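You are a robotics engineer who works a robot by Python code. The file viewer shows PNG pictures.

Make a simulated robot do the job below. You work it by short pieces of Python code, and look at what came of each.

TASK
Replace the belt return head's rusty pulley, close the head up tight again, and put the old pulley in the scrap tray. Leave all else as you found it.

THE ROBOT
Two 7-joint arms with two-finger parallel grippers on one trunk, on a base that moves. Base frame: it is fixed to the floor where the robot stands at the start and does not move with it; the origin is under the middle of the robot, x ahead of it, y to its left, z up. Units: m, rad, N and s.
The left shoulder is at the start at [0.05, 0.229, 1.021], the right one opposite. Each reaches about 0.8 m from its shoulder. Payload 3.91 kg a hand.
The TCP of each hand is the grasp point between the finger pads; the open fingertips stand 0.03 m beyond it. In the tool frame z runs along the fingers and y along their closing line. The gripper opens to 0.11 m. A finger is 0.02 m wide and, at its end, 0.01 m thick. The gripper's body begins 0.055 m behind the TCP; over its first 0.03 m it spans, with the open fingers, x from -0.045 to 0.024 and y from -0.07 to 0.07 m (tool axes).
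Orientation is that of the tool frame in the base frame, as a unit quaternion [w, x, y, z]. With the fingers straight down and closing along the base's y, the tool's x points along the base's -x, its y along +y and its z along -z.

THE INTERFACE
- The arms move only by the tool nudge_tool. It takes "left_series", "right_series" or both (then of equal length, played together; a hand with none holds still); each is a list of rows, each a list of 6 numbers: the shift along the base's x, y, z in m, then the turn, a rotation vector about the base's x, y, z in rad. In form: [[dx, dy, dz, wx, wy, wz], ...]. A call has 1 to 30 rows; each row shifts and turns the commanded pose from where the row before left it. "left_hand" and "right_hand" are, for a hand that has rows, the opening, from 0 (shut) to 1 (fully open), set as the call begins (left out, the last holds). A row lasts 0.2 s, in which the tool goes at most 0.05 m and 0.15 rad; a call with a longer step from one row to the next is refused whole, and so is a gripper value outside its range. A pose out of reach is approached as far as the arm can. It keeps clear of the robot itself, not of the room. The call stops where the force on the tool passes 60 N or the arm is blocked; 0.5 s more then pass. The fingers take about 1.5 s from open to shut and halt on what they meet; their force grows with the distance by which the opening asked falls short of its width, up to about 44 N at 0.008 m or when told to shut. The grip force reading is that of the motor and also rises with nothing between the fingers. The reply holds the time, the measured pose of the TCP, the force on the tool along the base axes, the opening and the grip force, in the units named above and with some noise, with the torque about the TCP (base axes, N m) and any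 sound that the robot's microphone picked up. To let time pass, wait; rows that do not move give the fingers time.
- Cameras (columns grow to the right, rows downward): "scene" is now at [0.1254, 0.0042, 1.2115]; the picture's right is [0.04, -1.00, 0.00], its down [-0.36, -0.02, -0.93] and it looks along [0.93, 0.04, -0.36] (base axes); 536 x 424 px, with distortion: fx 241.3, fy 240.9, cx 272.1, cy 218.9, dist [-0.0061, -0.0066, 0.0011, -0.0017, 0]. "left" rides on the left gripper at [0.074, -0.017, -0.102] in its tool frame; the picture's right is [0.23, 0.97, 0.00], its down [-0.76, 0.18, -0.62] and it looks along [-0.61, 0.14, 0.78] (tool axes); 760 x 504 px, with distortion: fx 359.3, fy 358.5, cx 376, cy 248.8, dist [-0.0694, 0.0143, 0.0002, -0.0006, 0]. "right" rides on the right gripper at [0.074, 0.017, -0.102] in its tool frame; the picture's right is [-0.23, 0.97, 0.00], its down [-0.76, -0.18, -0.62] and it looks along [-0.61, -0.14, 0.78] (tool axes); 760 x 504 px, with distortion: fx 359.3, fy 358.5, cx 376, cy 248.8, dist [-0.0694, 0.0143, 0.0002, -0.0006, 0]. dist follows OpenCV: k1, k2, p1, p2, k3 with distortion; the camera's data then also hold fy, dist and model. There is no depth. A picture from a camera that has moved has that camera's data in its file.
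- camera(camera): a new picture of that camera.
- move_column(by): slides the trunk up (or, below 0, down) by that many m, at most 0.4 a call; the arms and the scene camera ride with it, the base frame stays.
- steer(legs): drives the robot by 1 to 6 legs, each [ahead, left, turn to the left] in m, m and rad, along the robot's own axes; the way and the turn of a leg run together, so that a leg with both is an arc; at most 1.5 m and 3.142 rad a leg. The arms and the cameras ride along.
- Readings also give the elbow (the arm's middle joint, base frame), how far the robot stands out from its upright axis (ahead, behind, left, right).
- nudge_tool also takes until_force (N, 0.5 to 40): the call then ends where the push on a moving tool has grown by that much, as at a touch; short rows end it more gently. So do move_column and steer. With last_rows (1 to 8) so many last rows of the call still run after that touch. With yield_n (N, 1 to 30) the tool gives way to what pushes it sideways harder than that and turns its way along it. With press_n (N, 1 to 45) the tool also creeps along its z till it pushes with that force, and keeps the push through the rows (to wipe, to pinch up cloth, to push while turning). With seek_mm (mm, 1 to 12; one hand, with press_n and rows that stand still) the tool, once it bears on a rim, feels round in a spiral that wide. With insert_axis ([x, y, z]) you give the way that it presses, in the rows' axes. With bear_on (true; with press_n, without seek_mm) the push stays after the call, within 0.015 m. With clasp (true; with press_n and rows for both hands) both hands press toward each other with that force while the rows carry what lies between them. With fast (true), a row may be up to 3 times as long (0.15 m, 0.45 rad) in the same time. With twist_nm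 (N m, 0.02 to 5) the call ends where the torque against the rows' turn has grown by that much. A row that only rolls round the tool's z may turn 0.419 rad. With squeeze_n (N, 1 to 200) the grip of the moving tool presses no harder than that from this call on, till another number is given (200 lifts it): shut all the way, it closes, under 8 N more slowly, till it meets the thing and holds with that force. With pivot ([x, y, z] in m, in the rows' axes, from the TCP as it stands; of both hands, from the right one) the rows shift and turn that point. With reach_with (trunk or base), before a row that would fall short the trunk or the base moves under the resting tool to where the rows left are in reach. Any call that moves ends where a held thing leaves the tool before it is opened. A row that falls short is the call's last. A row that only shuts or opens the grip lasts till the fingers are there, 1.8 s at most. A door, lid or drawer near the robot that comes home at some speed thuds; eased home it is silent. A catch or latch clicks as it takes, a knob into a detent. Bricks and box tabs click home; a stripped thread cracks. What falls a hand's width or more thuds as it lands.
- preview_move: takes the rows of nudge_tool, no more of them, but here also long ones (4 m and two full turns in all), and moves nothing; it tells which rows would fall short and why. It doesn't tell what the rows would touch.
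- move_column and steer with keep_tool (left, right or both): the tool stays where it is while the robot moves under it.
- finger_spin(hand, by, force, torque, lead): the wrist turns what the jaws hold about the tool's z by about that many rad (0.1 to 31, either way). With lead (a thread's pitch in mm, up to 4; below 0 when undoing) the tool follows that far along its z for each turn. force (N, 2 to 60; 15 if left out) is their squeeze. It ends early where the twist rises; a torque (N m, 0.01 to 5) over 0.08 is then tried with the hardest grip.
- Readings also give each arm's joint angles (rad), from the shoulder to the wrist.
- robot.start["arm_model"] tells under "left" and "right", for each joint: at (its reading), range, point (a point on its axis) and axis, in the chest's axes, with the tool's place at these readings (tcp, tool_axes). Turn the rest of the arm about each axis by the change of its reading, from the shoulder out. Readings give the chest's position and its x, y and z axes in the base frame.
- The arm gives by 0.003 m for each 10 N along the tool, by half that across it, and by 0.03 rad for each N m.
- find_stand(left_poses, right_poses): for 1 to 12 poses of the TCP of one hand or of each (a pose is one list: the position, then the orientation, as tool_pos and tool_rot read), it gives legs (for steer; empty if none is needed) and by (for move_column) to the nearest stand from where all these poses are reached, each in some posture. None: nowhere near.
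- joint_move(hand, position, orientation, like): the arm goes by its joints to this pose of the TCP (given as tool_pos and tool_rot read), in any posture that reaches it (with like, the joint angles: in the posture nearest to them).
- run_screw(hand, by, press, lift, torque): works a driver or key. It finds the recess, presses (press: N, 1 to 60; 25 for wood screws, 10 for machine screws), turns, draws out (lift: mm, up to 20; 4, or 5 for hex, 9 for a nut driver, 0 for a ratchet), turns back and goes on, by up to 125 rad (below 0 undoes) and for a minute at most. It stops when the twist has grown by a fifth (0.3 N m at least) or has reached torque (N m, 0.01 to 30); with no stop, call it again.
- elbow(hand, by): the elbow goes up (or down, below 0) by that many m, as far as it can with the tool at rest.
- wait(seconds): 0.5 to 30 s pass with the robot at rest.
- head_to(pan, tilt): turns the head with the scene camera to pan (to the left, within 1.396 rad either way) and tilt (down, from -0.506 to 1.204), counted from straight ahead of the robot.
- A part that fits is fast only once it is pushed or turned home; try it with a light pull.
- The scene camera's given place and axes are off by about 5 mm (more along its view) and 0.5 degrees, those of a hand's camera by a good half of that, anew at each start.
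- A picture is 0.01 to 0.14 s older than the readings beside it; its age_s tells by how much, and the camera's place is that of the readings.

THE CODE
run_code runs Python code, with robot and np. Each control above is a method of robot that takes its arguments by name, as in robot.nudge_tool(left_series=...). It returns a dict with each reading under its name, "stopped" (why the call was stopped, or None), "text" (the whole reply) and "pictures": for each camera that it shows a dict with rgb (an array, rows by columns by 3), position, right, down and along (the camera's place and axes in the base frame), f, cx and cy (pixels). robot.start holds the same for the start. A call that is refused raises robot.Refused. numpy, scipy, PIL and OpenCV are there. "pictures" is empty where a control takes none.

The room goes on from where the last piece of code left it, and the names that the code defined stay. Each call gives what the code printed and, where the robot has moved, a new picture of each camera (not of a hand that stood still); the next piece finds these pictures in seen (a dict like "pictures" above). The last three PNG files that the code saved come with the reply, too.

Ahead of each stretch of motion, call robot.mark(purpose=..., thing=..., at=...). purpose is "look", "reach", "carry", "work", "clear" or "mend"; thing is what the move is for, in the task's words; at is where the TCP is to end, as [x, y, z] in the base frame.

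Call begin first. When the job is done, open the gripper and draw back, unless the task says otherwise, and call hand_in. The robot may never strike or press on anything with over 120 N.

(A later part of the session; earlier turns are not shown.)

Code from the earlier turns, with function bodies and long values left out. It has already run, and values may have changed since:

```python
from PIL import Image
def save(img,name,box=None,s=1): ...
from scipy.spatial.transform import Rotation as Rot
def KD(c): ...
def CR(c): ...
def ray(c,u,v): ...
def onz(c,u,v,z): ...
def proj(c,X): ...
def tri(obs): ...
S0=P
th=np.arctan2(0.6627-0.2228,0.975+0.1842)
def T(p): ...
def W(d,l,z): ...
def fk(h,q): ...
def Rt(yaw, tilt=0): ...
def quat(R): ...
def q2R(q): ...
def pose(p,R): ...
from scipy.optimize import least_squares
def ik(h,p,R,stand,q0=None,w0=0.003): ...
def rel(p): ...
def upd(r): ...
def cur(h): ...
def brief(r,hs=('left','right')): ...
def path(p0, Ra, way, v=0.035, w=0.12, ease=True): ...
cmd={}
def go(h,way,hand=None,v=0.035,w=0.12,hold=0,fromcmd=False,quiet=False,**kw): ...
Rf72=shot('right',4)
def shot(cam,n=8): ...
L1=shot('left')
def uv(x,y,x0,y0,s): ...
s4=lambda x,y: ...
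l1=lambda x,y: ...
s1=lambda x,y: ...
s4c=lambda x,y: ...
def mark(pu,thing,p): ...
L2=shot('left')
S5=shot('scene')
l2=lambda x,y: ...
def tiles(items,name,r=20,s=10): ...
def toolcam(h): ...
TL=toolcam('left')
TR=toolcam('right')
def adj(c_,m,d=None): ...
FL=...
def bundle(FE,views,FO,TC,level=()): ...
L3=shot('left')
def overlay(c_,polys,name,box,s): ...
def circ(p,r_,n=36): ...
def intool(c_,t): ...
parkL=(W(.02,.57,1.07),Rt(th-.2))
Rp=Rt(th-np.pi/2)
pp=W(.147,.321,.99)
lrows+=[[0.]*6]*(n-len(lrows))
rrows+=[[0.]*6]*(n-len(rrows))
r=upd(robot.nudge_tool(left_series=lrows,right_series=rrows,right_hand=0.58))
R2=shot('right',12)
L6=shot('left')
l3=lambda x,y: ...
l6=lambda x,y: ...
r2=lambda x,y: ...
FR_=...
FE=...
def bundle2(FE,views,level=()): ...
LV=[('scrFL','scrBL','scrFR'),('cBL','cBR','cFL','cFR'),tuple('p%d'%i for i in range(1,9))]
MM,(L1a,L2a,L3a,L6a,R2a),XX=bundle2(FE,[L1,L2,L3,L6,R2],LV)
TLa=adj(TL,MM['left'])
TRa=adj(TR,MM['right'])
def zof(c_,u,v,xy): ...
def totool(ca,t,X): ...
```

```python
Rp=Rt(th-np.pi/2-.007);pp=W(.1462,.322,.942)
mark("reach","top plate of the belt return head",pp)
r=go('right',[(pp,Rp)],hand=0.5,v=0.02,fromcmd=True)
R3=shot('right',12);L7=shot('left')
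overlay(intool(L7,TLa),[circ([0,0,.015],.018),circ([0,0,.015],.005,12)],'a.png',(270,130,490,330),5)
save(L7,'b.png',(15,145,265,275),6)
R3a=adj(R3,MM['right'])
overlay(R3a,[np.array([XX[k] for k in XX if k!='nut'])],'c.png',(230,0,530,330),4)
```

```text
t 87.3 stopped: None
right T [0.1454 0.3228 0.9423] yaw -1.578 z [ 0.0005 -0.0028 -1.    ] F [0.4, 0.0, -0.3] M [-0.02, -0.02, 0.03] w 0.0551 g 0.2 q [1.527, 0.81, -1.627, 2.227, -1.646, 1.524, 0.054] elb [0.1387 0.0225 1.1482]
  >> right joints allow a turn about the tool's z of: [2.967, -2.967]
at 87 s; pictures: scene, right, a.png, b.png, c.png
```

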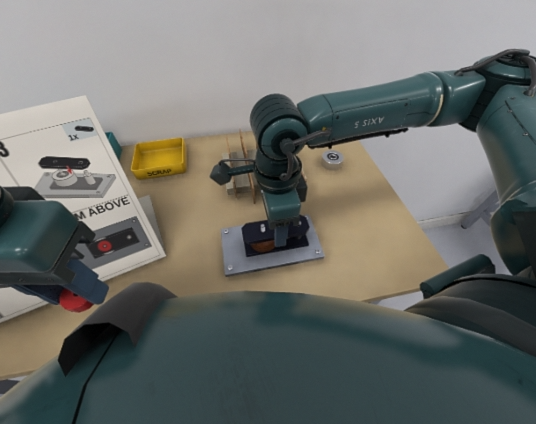

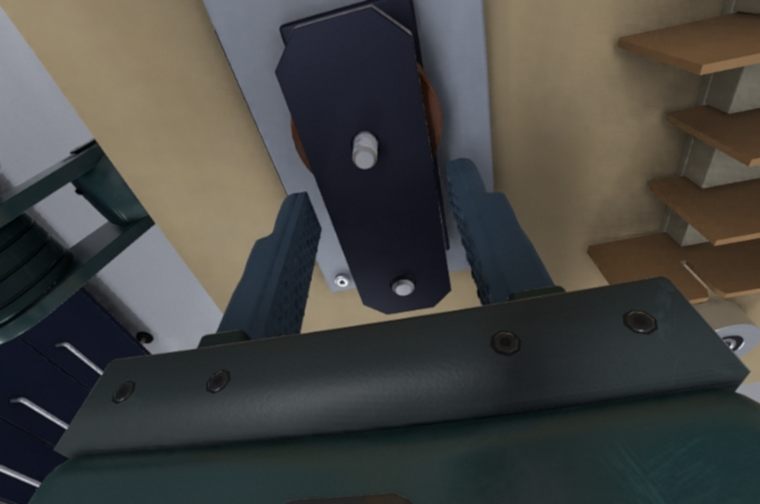

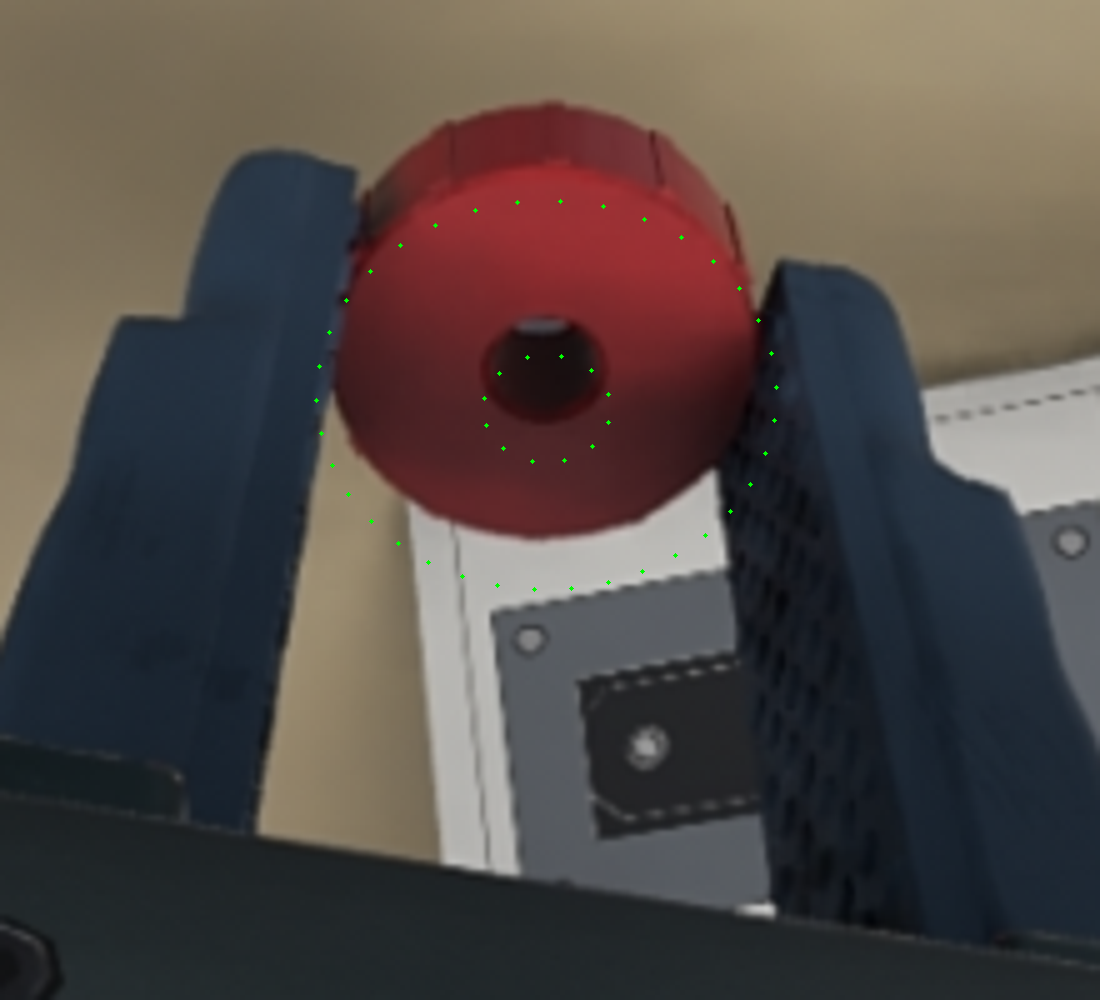

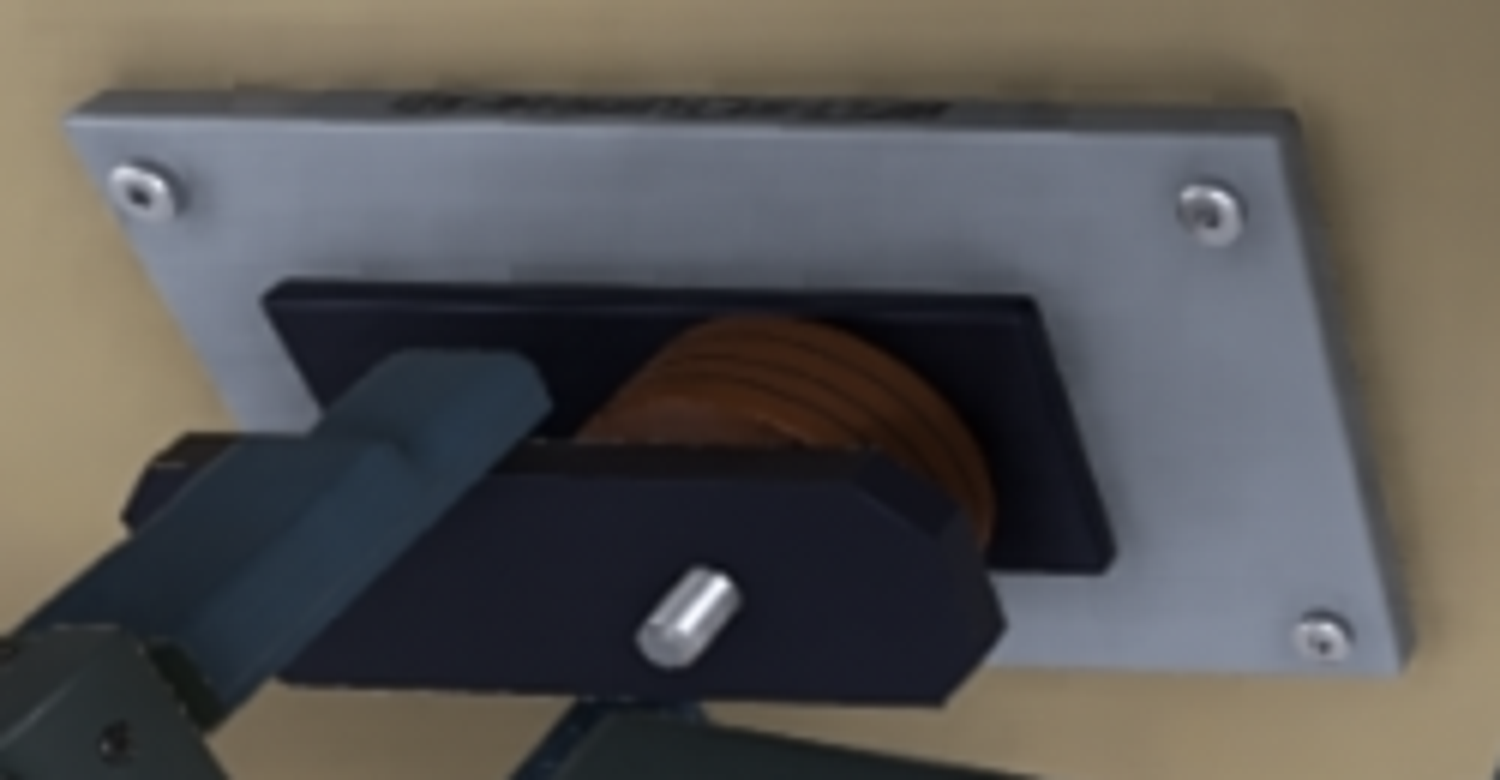

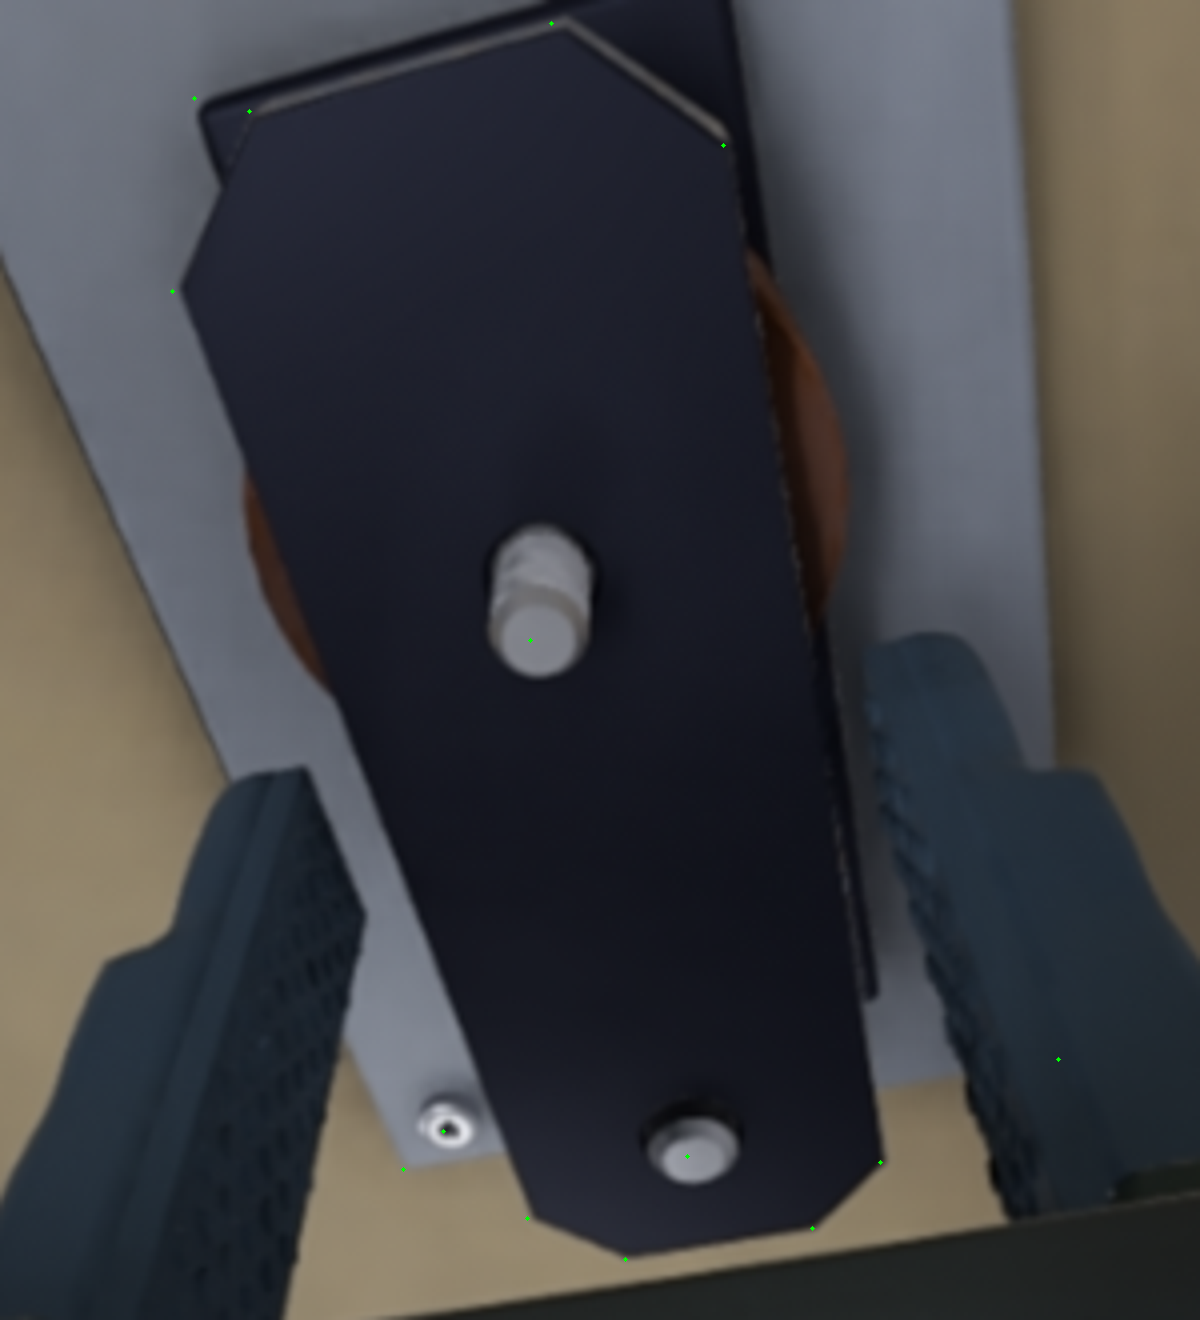

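```python
def toolpose(c_,obs,t):
    # tool pose in the base frame from known points
    p0,R0_=c_['tp'],c_['tR'];X=np.array([o[0] for o in obs]);U=np.array([o[1] for o in obs])
    def e(x):
        R=Rot.from_rotvec(x[3:]).as_matrix()@R0_
        return np.r_[((proj(t,(X-p0-x[:3])@R)-U)/.5).ravel(),x[:3]/.001,x[3:]/.003]
    s=least_squares(e,np.zeros(6),x_scale=1e-3,loss='soft_l1');R=Rot.from_rotvec(s.x[3:]).as_matrix()@R0_
    print('tool',T(p0+s.x[:3]),'yaw %.4f'%(np.arctan2(-R[1,0],-R[0,0])-th),R[:,2],'cost %.1f'%s.cost);return p0+s.x[:3],R
u4=lambda x,y:uv(x,y,230,0,4)
tp3=toolpose(R3,[(XX[k],u4(*v)) for k,v in dict(stud=(538,641),pin=(692,1157),p6=(179,290),p1=(729,144),p2=(561,27),p3=(254,113),p5=(886,1161),p4=(816,1227),p7=(629,1257),p8=(533,1216),scrFR=(449,1130),cFR=(408,1168)).items()],TRa)
XX['scrBR']=onz(R2a,*u4(916,862),XX['scrFR'][2]);print(T(XX['scrBR']))
mark("reach","top plate of the belt return head",pp)
r=upd(robot.nudge_tool(right_series=[[0.]*6],right_hand=0,squeeze_n=30));brief(r,('right',))
R4=shot('right',8)
if abs(r['right_grip_width']-.043)<.004:
    mark("carry","top plate of the belt return head",pp+[0,0,.022])
    r=go('right',[(pp+[0,0,.022],Rp)],v=0.005,fromcmd=True,until_force=12)
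R5=shot('right',12)
save(R4,'a.png',(230,0,530,330),4);save(R5,'b.png',(230,0,530,330),4)
```

```text
tool [0.1455 0.3213 0.9421] yaw -1.5800 [ 0.0001 -0.0042 -1.    ] cost 5.5
[0.1886 0.2446 0.8755]
t 88.6 stopped: None
right T [0.1467 0.3218 0.944 ] yaw -1.578 z [-0.0006 -0.0044 -1.    ] F [-0.4, 0.8, 0.6] M [-0.06, 0.0, 0.04] w 0.0436 g 26.4 q [1.527, 0.81, -1.625, 2.225, -1.646, 1.524, 0.051] elb [0.1387 0.0225 1.1482]
  >> right joints allow a turn about the tool's z of: [2.967, -2.967]
t 90.1 stopped: None
right T [0.1466 0.3224 0.9648] yaw -1.578 z [ 0.0005 -0.0028 -1.    ] F [0.4, -0.5, -1.5] M [-0.01, 0.0, 0.01] w 0.0436 g 26.3 q [1.567, 0.812, -1.587, 2.229, -1.583, 1.562, 0.051] elb [0.1385 0.0183 1.1592]
  >> right joints allow a turn about the tool's z of: [2.967, -2.967]
at 90 s; pictures: scene, right, a.png, b.png
```

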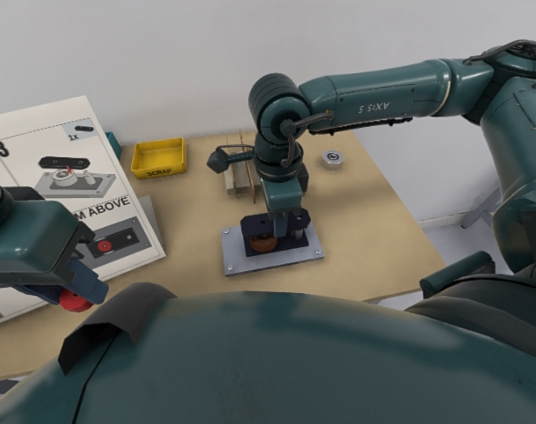

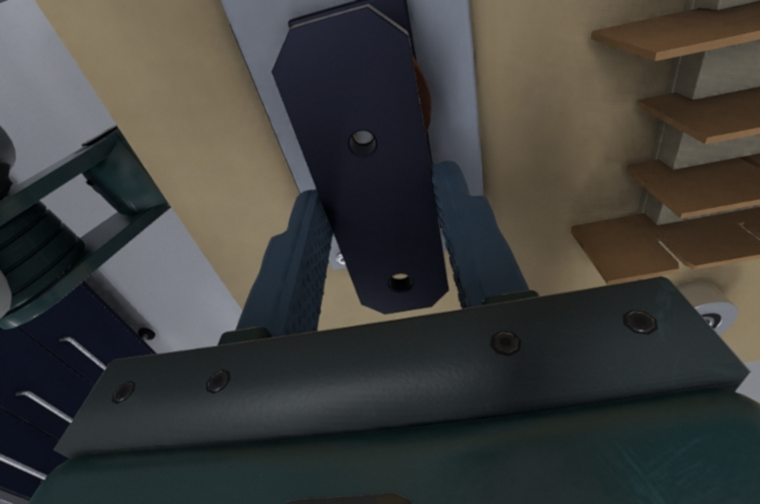

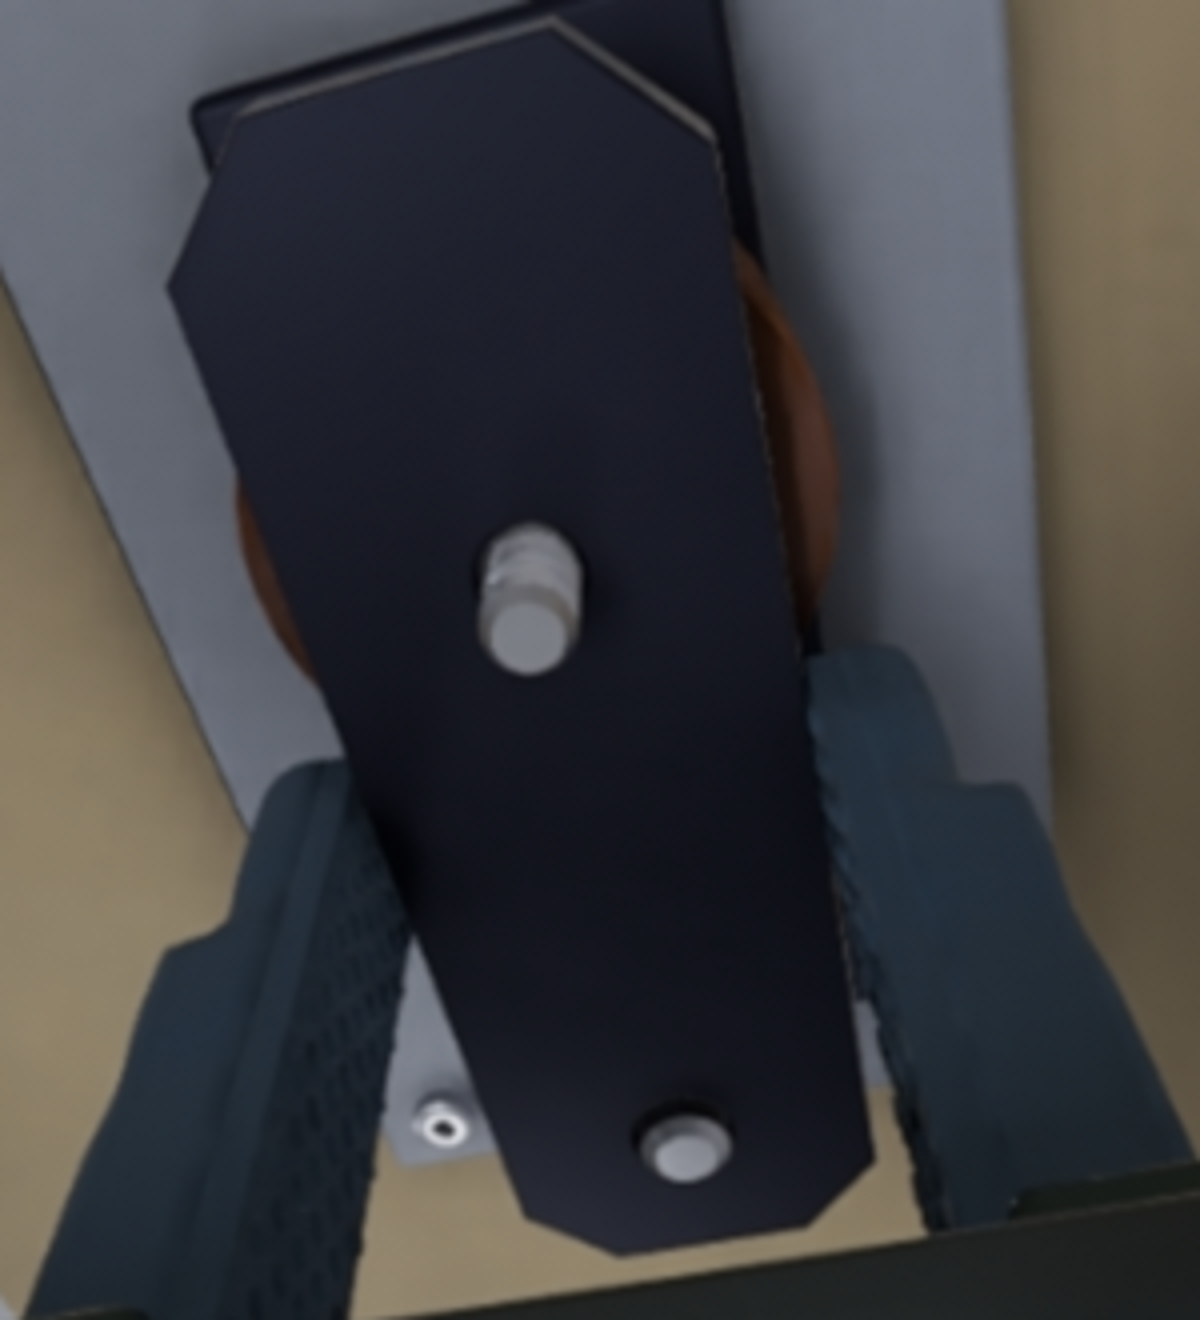

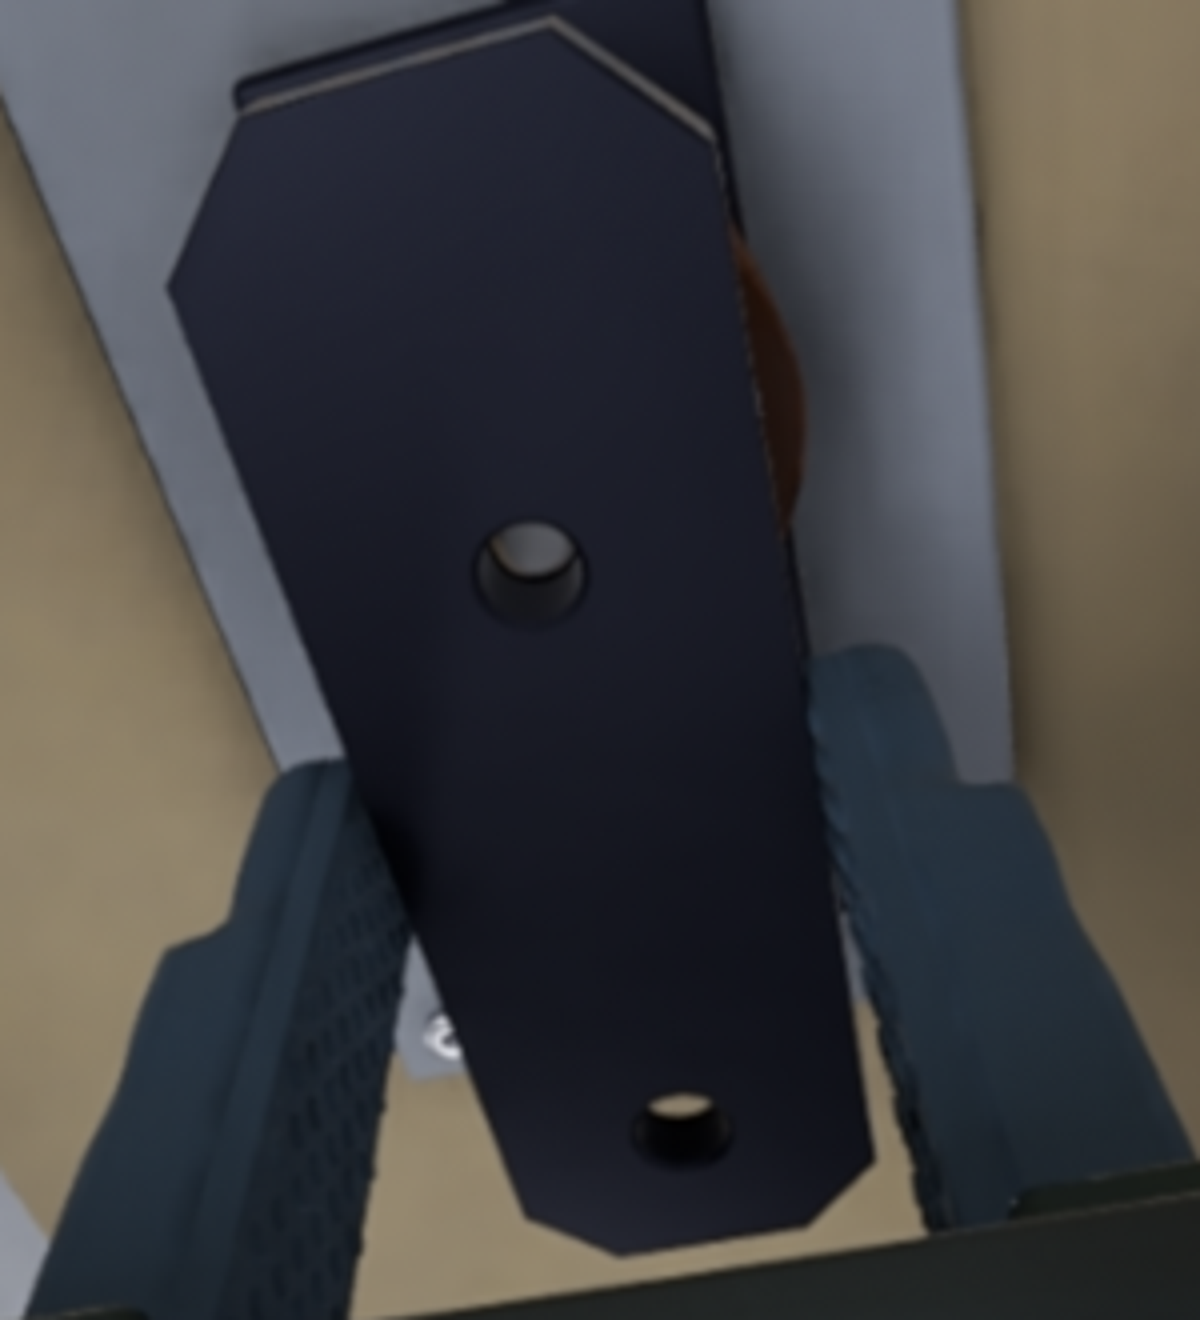

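```python
pk=W(.16,.135,.8917)
mark("carry","top plate of the belt return head",pk)
r=go('right',[(pp+[0,0,.036],Rp),(W(.155,.19,.972),Rp),(pk+[0,0,.04],Rp),(pk+[0,0,.008],Rp)],v=0.028,fromcmd=True)
r=go('right',[(pk+[0,0,-.003],Rp)],v=0.002,fromcmd=True,until_force=3)
R6=shot('right',8);save(R6,'a.png',(230,0,530,330),4)
```

```text
t 92.5 stopped: None
right T [0.1604 0.1338 0.9009] yaw -1.578 z [-0.0006 -0.0044 -1.    ] F [-0.1, -0.3, -1.2] M [0.01, 0.0, -0.01] w 0.0436 g 26.2 q [1.379, 1.456, -1.632, 2.255, -1.749, 1.395, -0.55] elb [-0.0136 -0.1037  1.1492]
  >> right joints allow a turn about the tool's z of: [3.491, -2.443]
t 94.5 stopped: stopped in row 7 (right hand): the force on the tool changed by as much as was asked; the commanded pose now lies on the row's line, as far along as the tool got
right T [0.1599 0.1344 0.8914] yaw -1.578 z [-0.0006 -0.0044 -1.    ] F [-0.5, 0.0, 0.3] M [0.05, 0.05, 0.0] w 0.0436 g 26.6 q [1.358, 1.447, -1.642, 2.246, -1.772, 1.372, -0.546] elb [-0.0102 -0.1051  1.1438]
  >> right joints allow a turn about the tool's z of: [3.491, -2.443]
  >> stopped in row 7 (right hand): the force on the tool changed by as much as was asked; the commanded pose now lies on the row's line, as far along as the tool got
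at 95 s; pictures: scene, right, a.png
```

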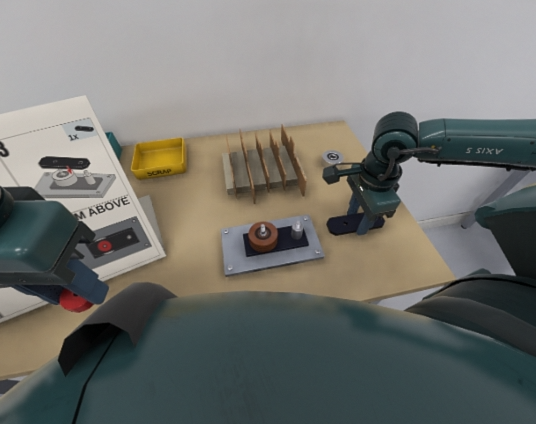

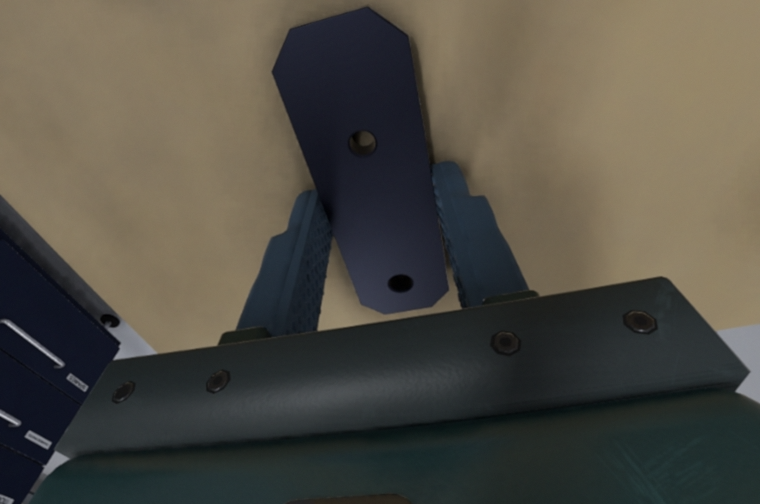

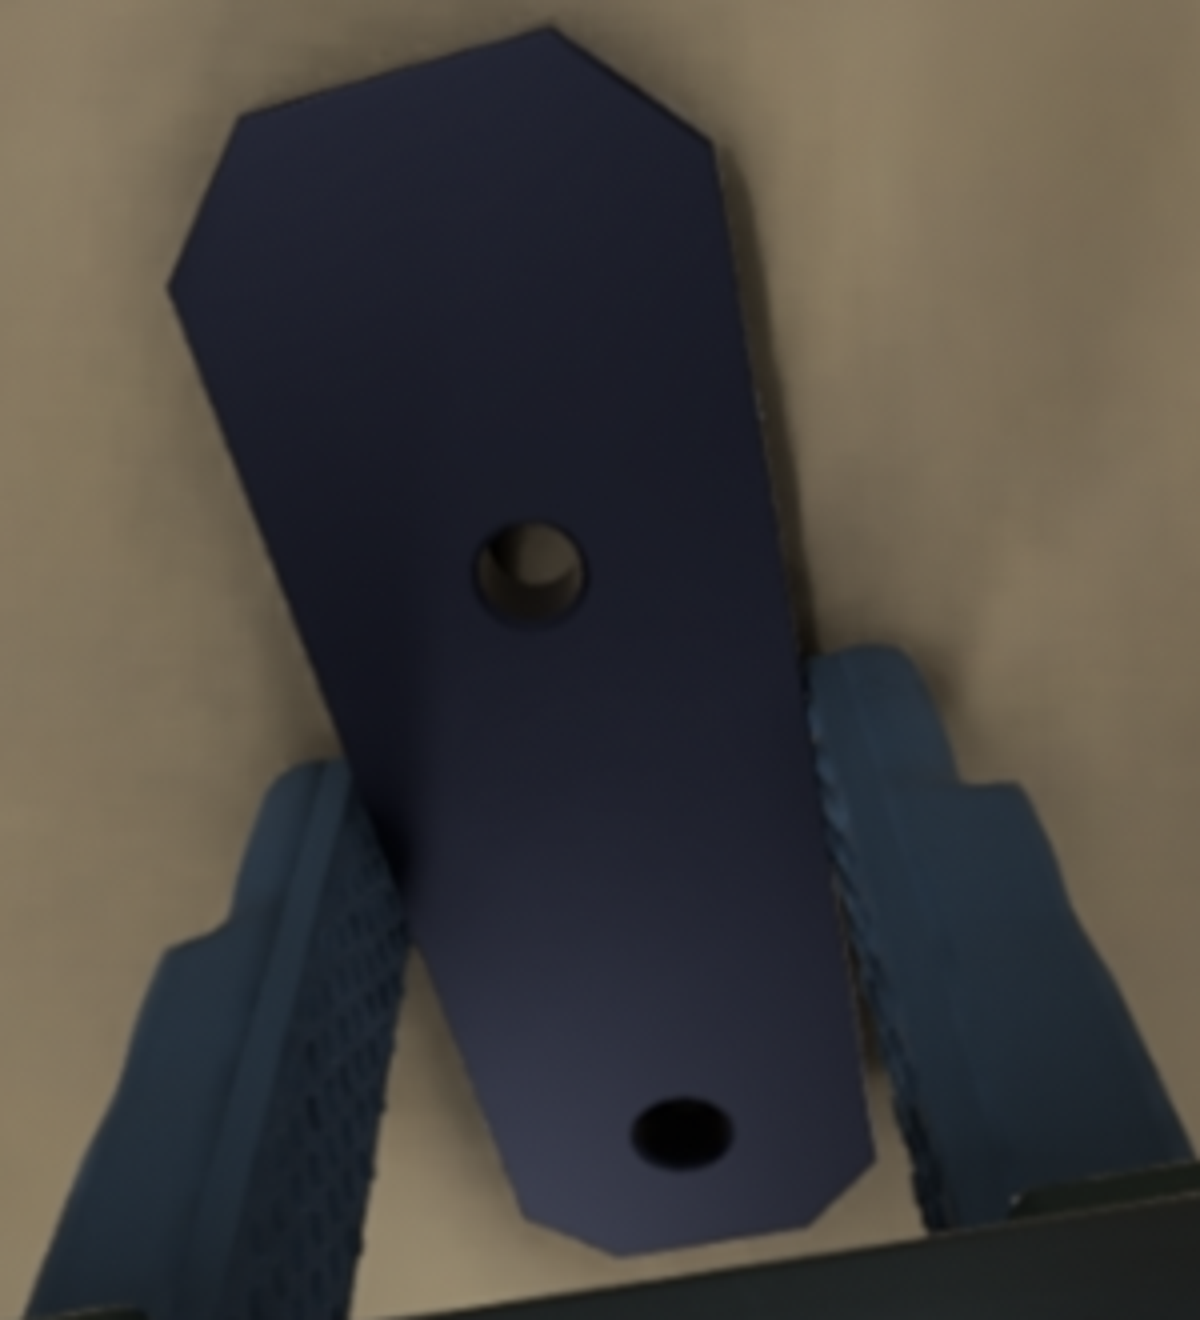

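```python
plate_park=cur('right')
L8=shot('left');save(L8,'b.png',(15,145,265,275),6)
mark("clear","top plate of the belt return head",pk+[0,0,.03])
r=upd(robot.nudge_tool(right_series=[[0.]*6],right_hand=0.66))
pa=W(.1462,.3477,.965)
mark("reach","rusty pulley",pa)
r=go('right',[(pk+[0,0,.035],Rp),(W(.152,.22,.975),Rp),(W(.1462,.33,.975),Rp),(pa,Rp)],v=0.035)
R7=shot('right',12);save(R7,'a.png',(230,0,530,330),4)
```

```text
t 97.5 stopped: None
right T [0.1451 0.3498 0.9654] yaw -1.581 z [-0.0021  0.0039 -1.    ] F [-0.1, 0.4, -0.4] M [-0.03, -0.01, 0.0] w 0.0726 g 0.1 q [1.517, 0.714, -1.527, 2.185, -1.6, 1.597, 0.103] elb [0.1539 0.0494 1.1472]
  >> right joints allow a turn about the tool's z of: [2.793, -2.967]
at 98 s; pictures: scene, right, b.png, a.png
```

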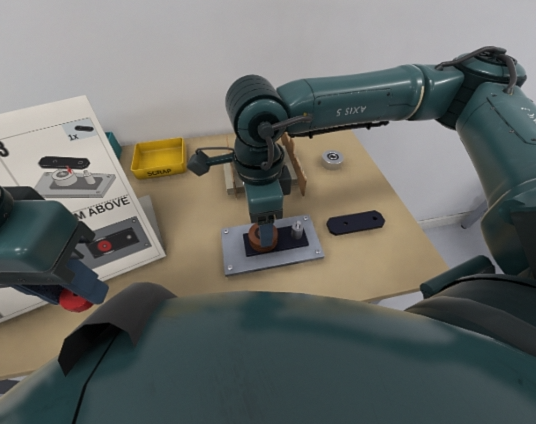

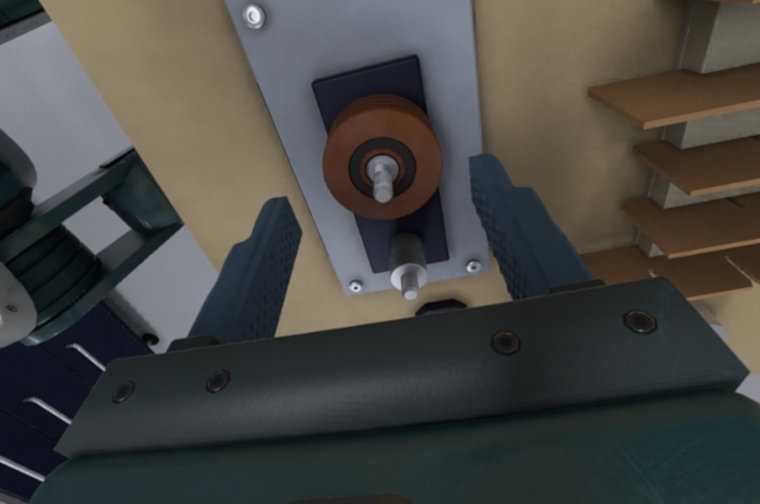

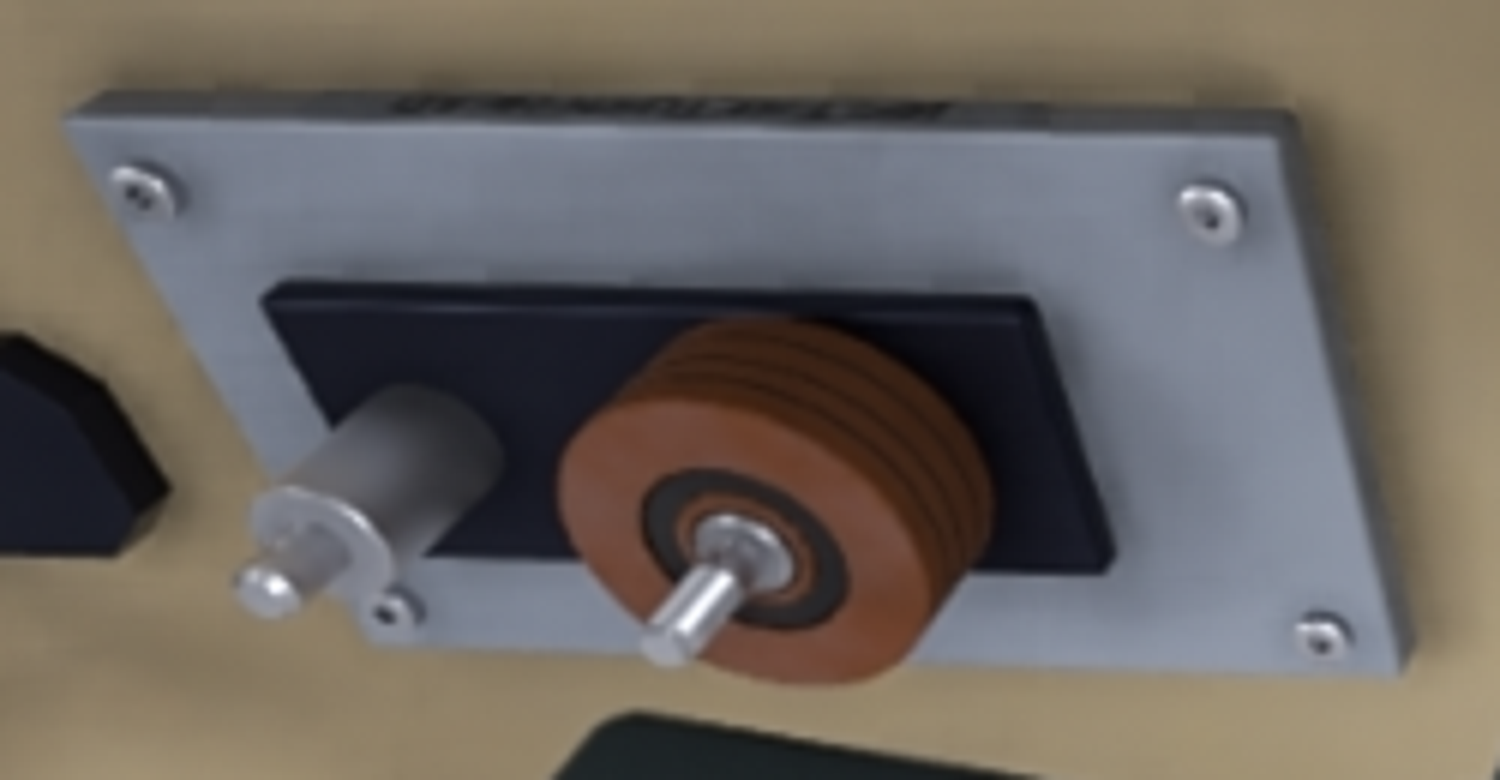

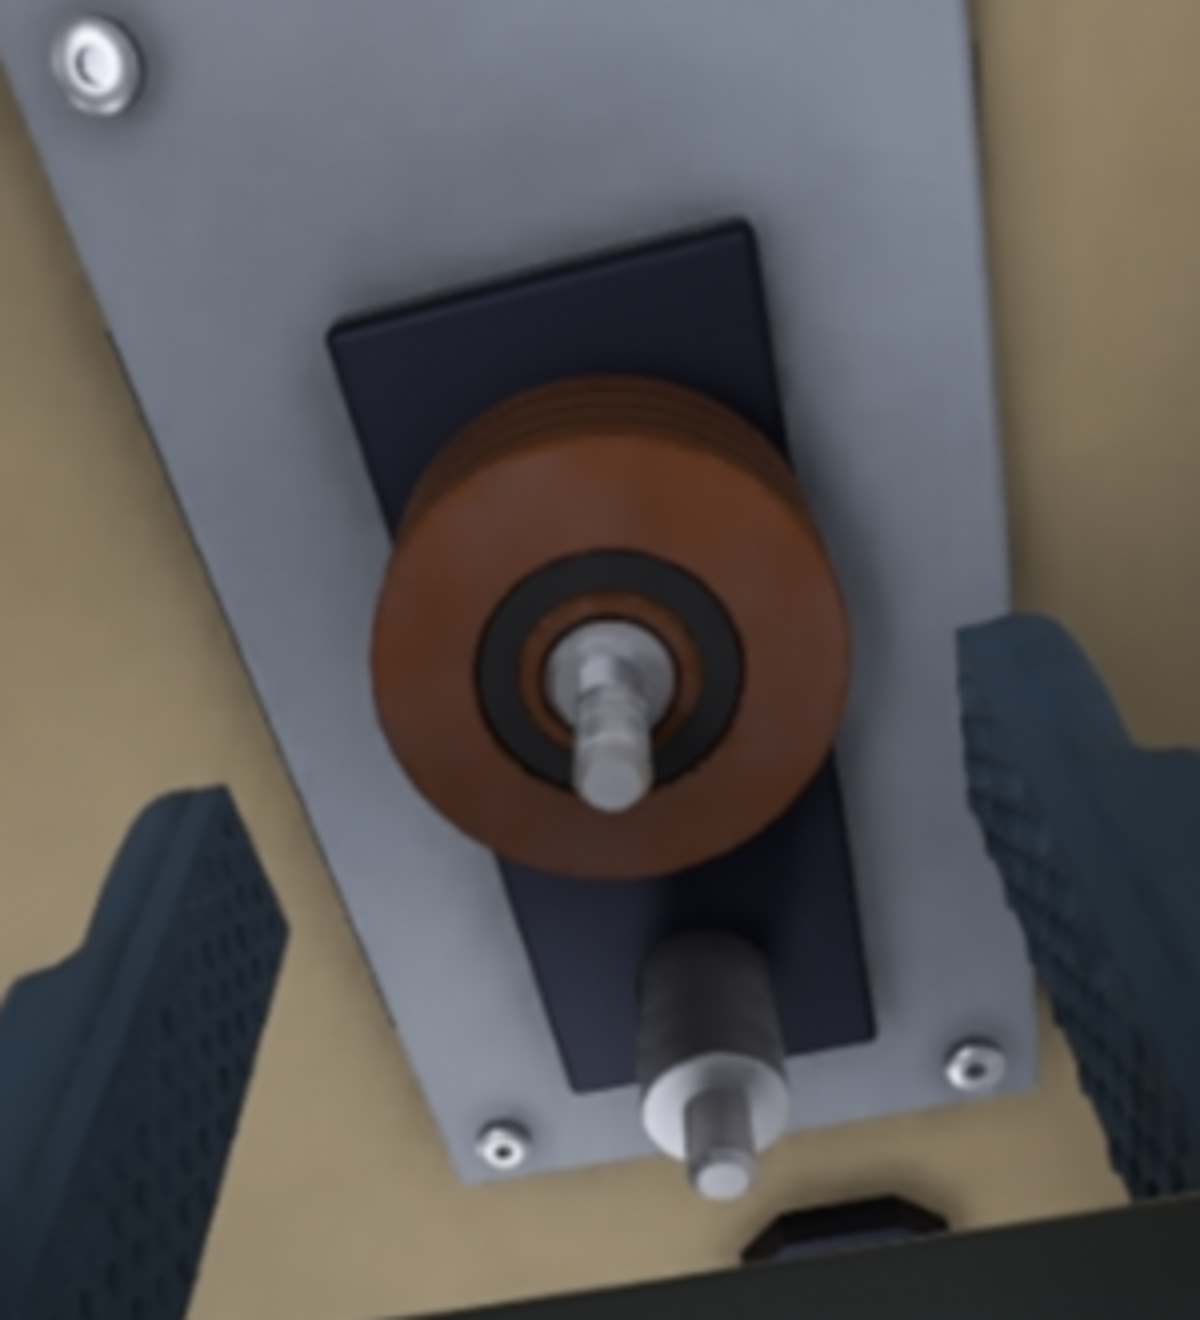

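```python
from scipy.ndimage import map_coordinates, gaussian_filter
def camat(c_,tp,t):
    o=dict(c_);R=tp[1]@CR(t);o.update(position=tp[0]+tp[1]@t['position'],right=R[:,0],down=R[:,1],along=R[:,2]);return o
tp7=toolpose(R7,[(XX[k],u4(*v)) for k,v in dict(stud=(611,783),pin=(723,1180),scrFL=(93,66),scrFR=(503,1152),scrBR=(975,1070),cFR=(463,1187),cBR=(1040,1088)).items()],TRa)
R7a=camat(R7,tp7,TRa)
def edgepts(c_,P3,rng=3.,thr=4):
    q=proj(c_,P3);tn=np.roll(q,-1,0)-np.roll(q,1,0);nr=np.stack([tn[:,1],-tn[:,0]],1);nr/=np.linalg.norm(nr,axis=1)[:,None]
    im=gaussian_filter(c_['rgb'].astype(float),(.6,.6,0));s=np.arange(-rng,rng+.01,.1);out=[];ok=[]
    pts=q[:,None]+nr[:,None]*s[None,:,None]
    pr=np.stack([map_coordinates(im[...,k],[pts[...,1],pts[...,0]],order=3) for k in range(3)],-1)
    g=np.linalg.norm(np.gradient(pr,.1,axis=1),axis=-1);j=g.argmax(1)
    return pts[np.arange(len(q)),j],(g.max(1)>thr)&(j>0)&(j<len(s)-1)
def fitcirc(c_,p,r_,rng=3.,mask=None):
    p=np.array(p,float)
    for it in range(2):
        e_,ok=edgepts(c_,circ(p,r_,90),rng if it==0 else 1.5)
        if mask is not None: ok&=mask(circ([0,0,0],1,90))
        Q=np.array([onz(c_,*a,p[2]) for a in e_[ok]])
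        s=least_squares(lambda x:(np.linalg.norm(Q[:,:2]-x[:2],axis=1)-x[2])/.0002,[p[0],p[1],r_],loss='cauchy');p[:2]=s.x[:2];r_=s.x[2]
    return p,r_,np.median(abs(s.fun))*.2,ok.sum()
L8a=dict(L6a);L8a['rgb']=L8['rgb']
for z in (.906,.908,.910):
  for c_ in (R7a,L8a):
    for r_ in (.027,.015):
        p,rr,e,n=fitcirc(c_,np.r_[XX['stud'][:2],z],r_);print(z,c_['cam'],T(p),round(rr,4),round(e,3),n)
sx=XX['stud'][:2]
overlay(L8a,[circ(np.r_[sx,.909],.027),circ(np.r_[sx,.887],.027),circ(np.r_[sx,.911],.007,12)],'b.png',(15,145,265,275),6)
overlay(R7a,[circ(np.r_[sx,.909],.027),circ(np.r_[sx,.887],.027),circ(np.r_[sx,.911],.007,12)],'a.png',(300,80,460,240),7)
```

```text
tool [0.1453 0.3486 0.9652] yaw -1.5795 [-0.0026  0.0036 -1.    ] cost 4.8
0.906 right [0.1462 0.347  0.906 ] 0.0286 0.09 35
0.906 right [0.1462 0.3468 0.906 ] 0.0164 0.052 83
0.906 left [0.1486 0.3453 0.906 ] 0.0286 0.172 85
0.906 left [0.1489 0.3451 0.906 ] 0.0163 0.081 86
0.908 right [0.1465 0.3478 0.908 ] 0.0285 0.06 79
0.908 right [0.1464 0.3477 0.908 ] 0.0162 0.048 84
0.908 left [0.147  0.3469 0.908 ] 0.0284 0.16 85
0.908 left [0.1473 0.3467 0.908 ] 0.0162 0.083 86
0.91 right [0.1467 0.3487 0.91  ] 0.0281 0.069 87
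0.91 right [0.1466 0.3486 0.91  ] 0.016 0.051 84
0.91 left [0.1455 0.3486 0.91  ] 0.0282 0.16 85
0.91 left [0.1458 0.3484 0.91  ] 0.0161 0.085 86
at 98 s; pictures: b.png, a.png
```

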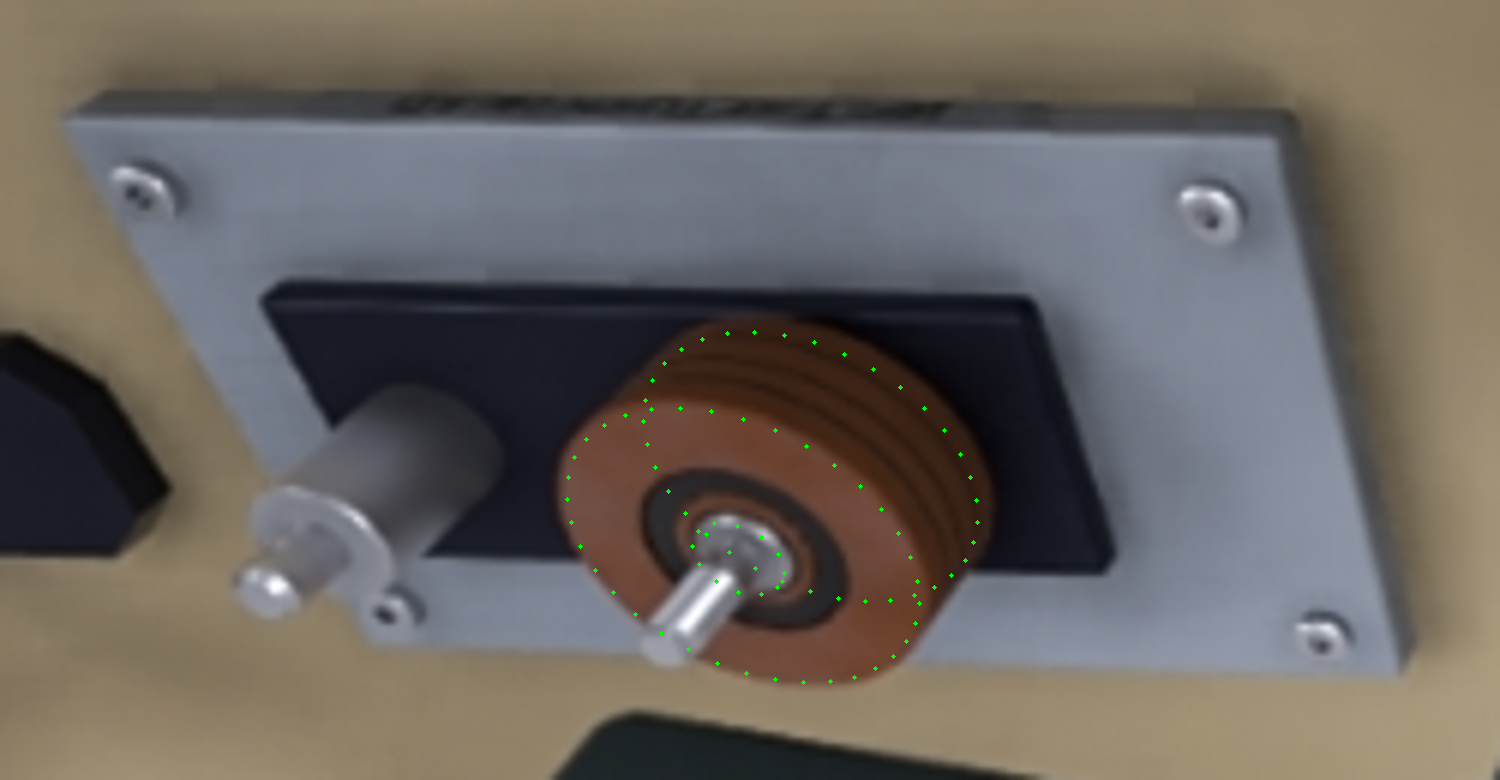

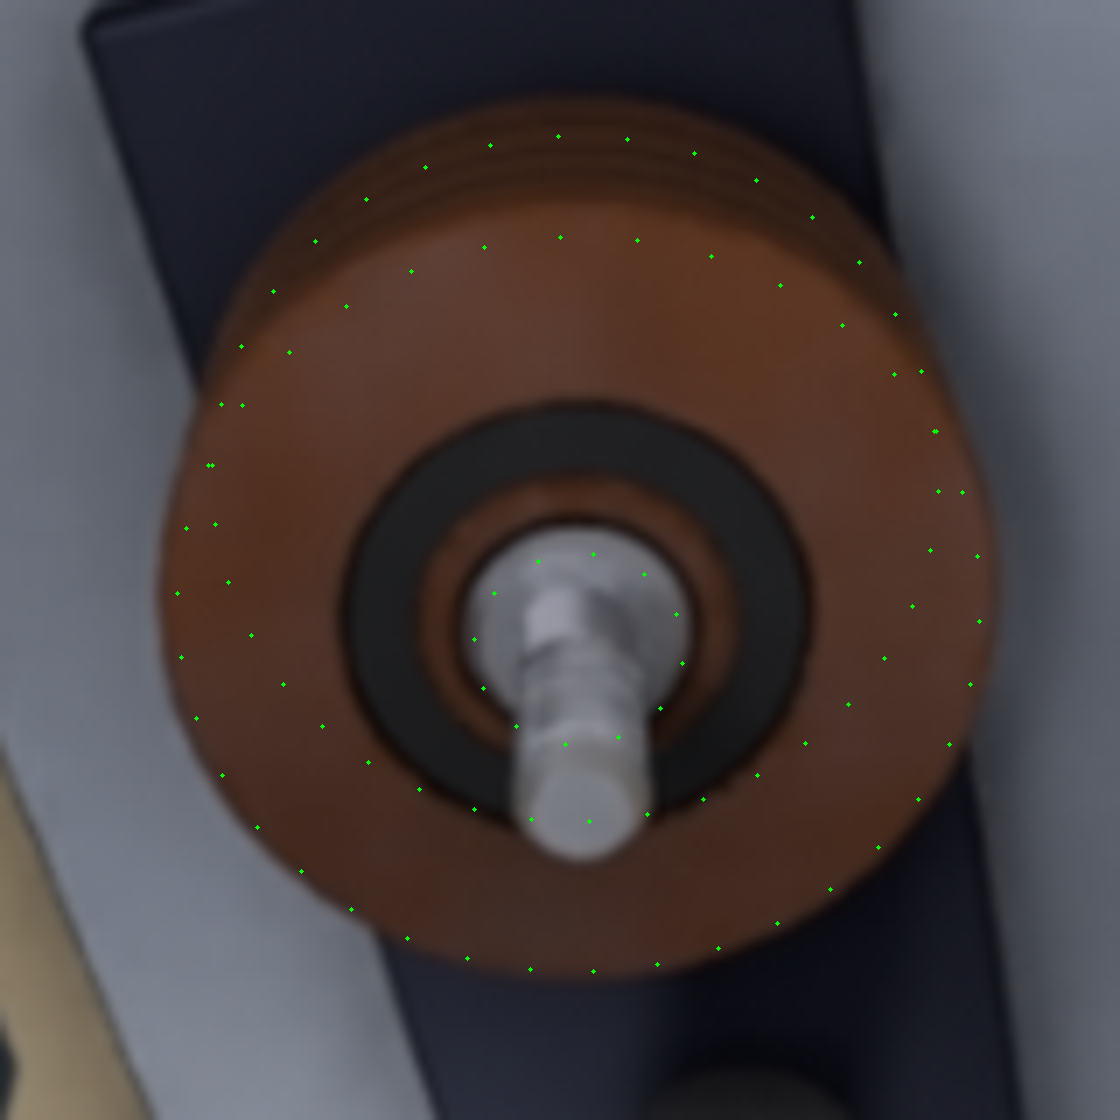

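```python
pg=W(.1465,.3478,.920)
mark("reach","rusty pulley",pg)
r=go('right',[(pg,Rp)],v=0.02,fromcmd=True)
r=upd(robot.nudge_tool(right_series=[[0.]*6],right_hand=0,squeeze_n=30));brief(r,('right',))
R8=shot('right',12)
if abs(r['right_grip_width']-.055)<.004:
    mark("carry","rusty pulley",pg+[0,0,.058])
    r=go('right',[(pg+[0,0,.058],Rp)],v=0.005,fromcmd=True,until_force=15)
R9=shot('right',12);L9=shot('left')
Image.fromarray(np.hstack([R8['rgb'][:340,220:540],R9['rgb'][:340,220:540]])).resize((1600,850),Image.BICUBIC).save('a.png')
save(L9,'b.png',(15,145,265,295),6)
S6=shot('scene');save(S5,'c.png',(120,110,360,210),6)
```

```text
t 98.7 stopped: None
right T [0.1476 0.348  0.9197] yaw -1.578 z [-0.001   0.0056 -1.    ] F [-1.0, -0.4, 0.4] M [0.0, 0.03, 0.07] w 0.0726 g 0.0 q [1.428, 0.719, -1.593, 2.169, -1.726, 1.531, 0.087] elb [0.1476 0.0449 1.1234]
  >> right joints allow a turn about the tool's z of: [2.967, -2.967]
t 99.9 stopped: None
right T [0.1476 0.348  0.9197] yaw -1.578 z [-0.001   0.0056 -1.    ] F [0.1, 1.0, -0.3] M [-0.01, 0.04, 0.0] w 0.0563 g 29.0 q [1.428, 0.719, -1.592, 2.169, -1.726, 1.531, 0.087] elb [0.1476 0.0449 1.1234]
  >> right joints allow a turn about the tool's z of: [2.967, -2.967]
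t 102.8 stopped: None
right T [0.148  0.3477 0.9772] yaw -1.578 z [-0.001   0.0056 -1.    ] F [0.2, 0.6, -2.4] M [0.0, 0.01, 0.01] w 0.0563 g 28.8 q [1.527, 0.719, -1.494, 2.185, -1.573, 1.623, 0.098] elb [0.1511 0.0468 1.1513]
  >> right joints allow a turn about the tool's z of: [2.793, -2.967]
at 103 s; pictures: scene, right, a.png, b.png, c.png
```

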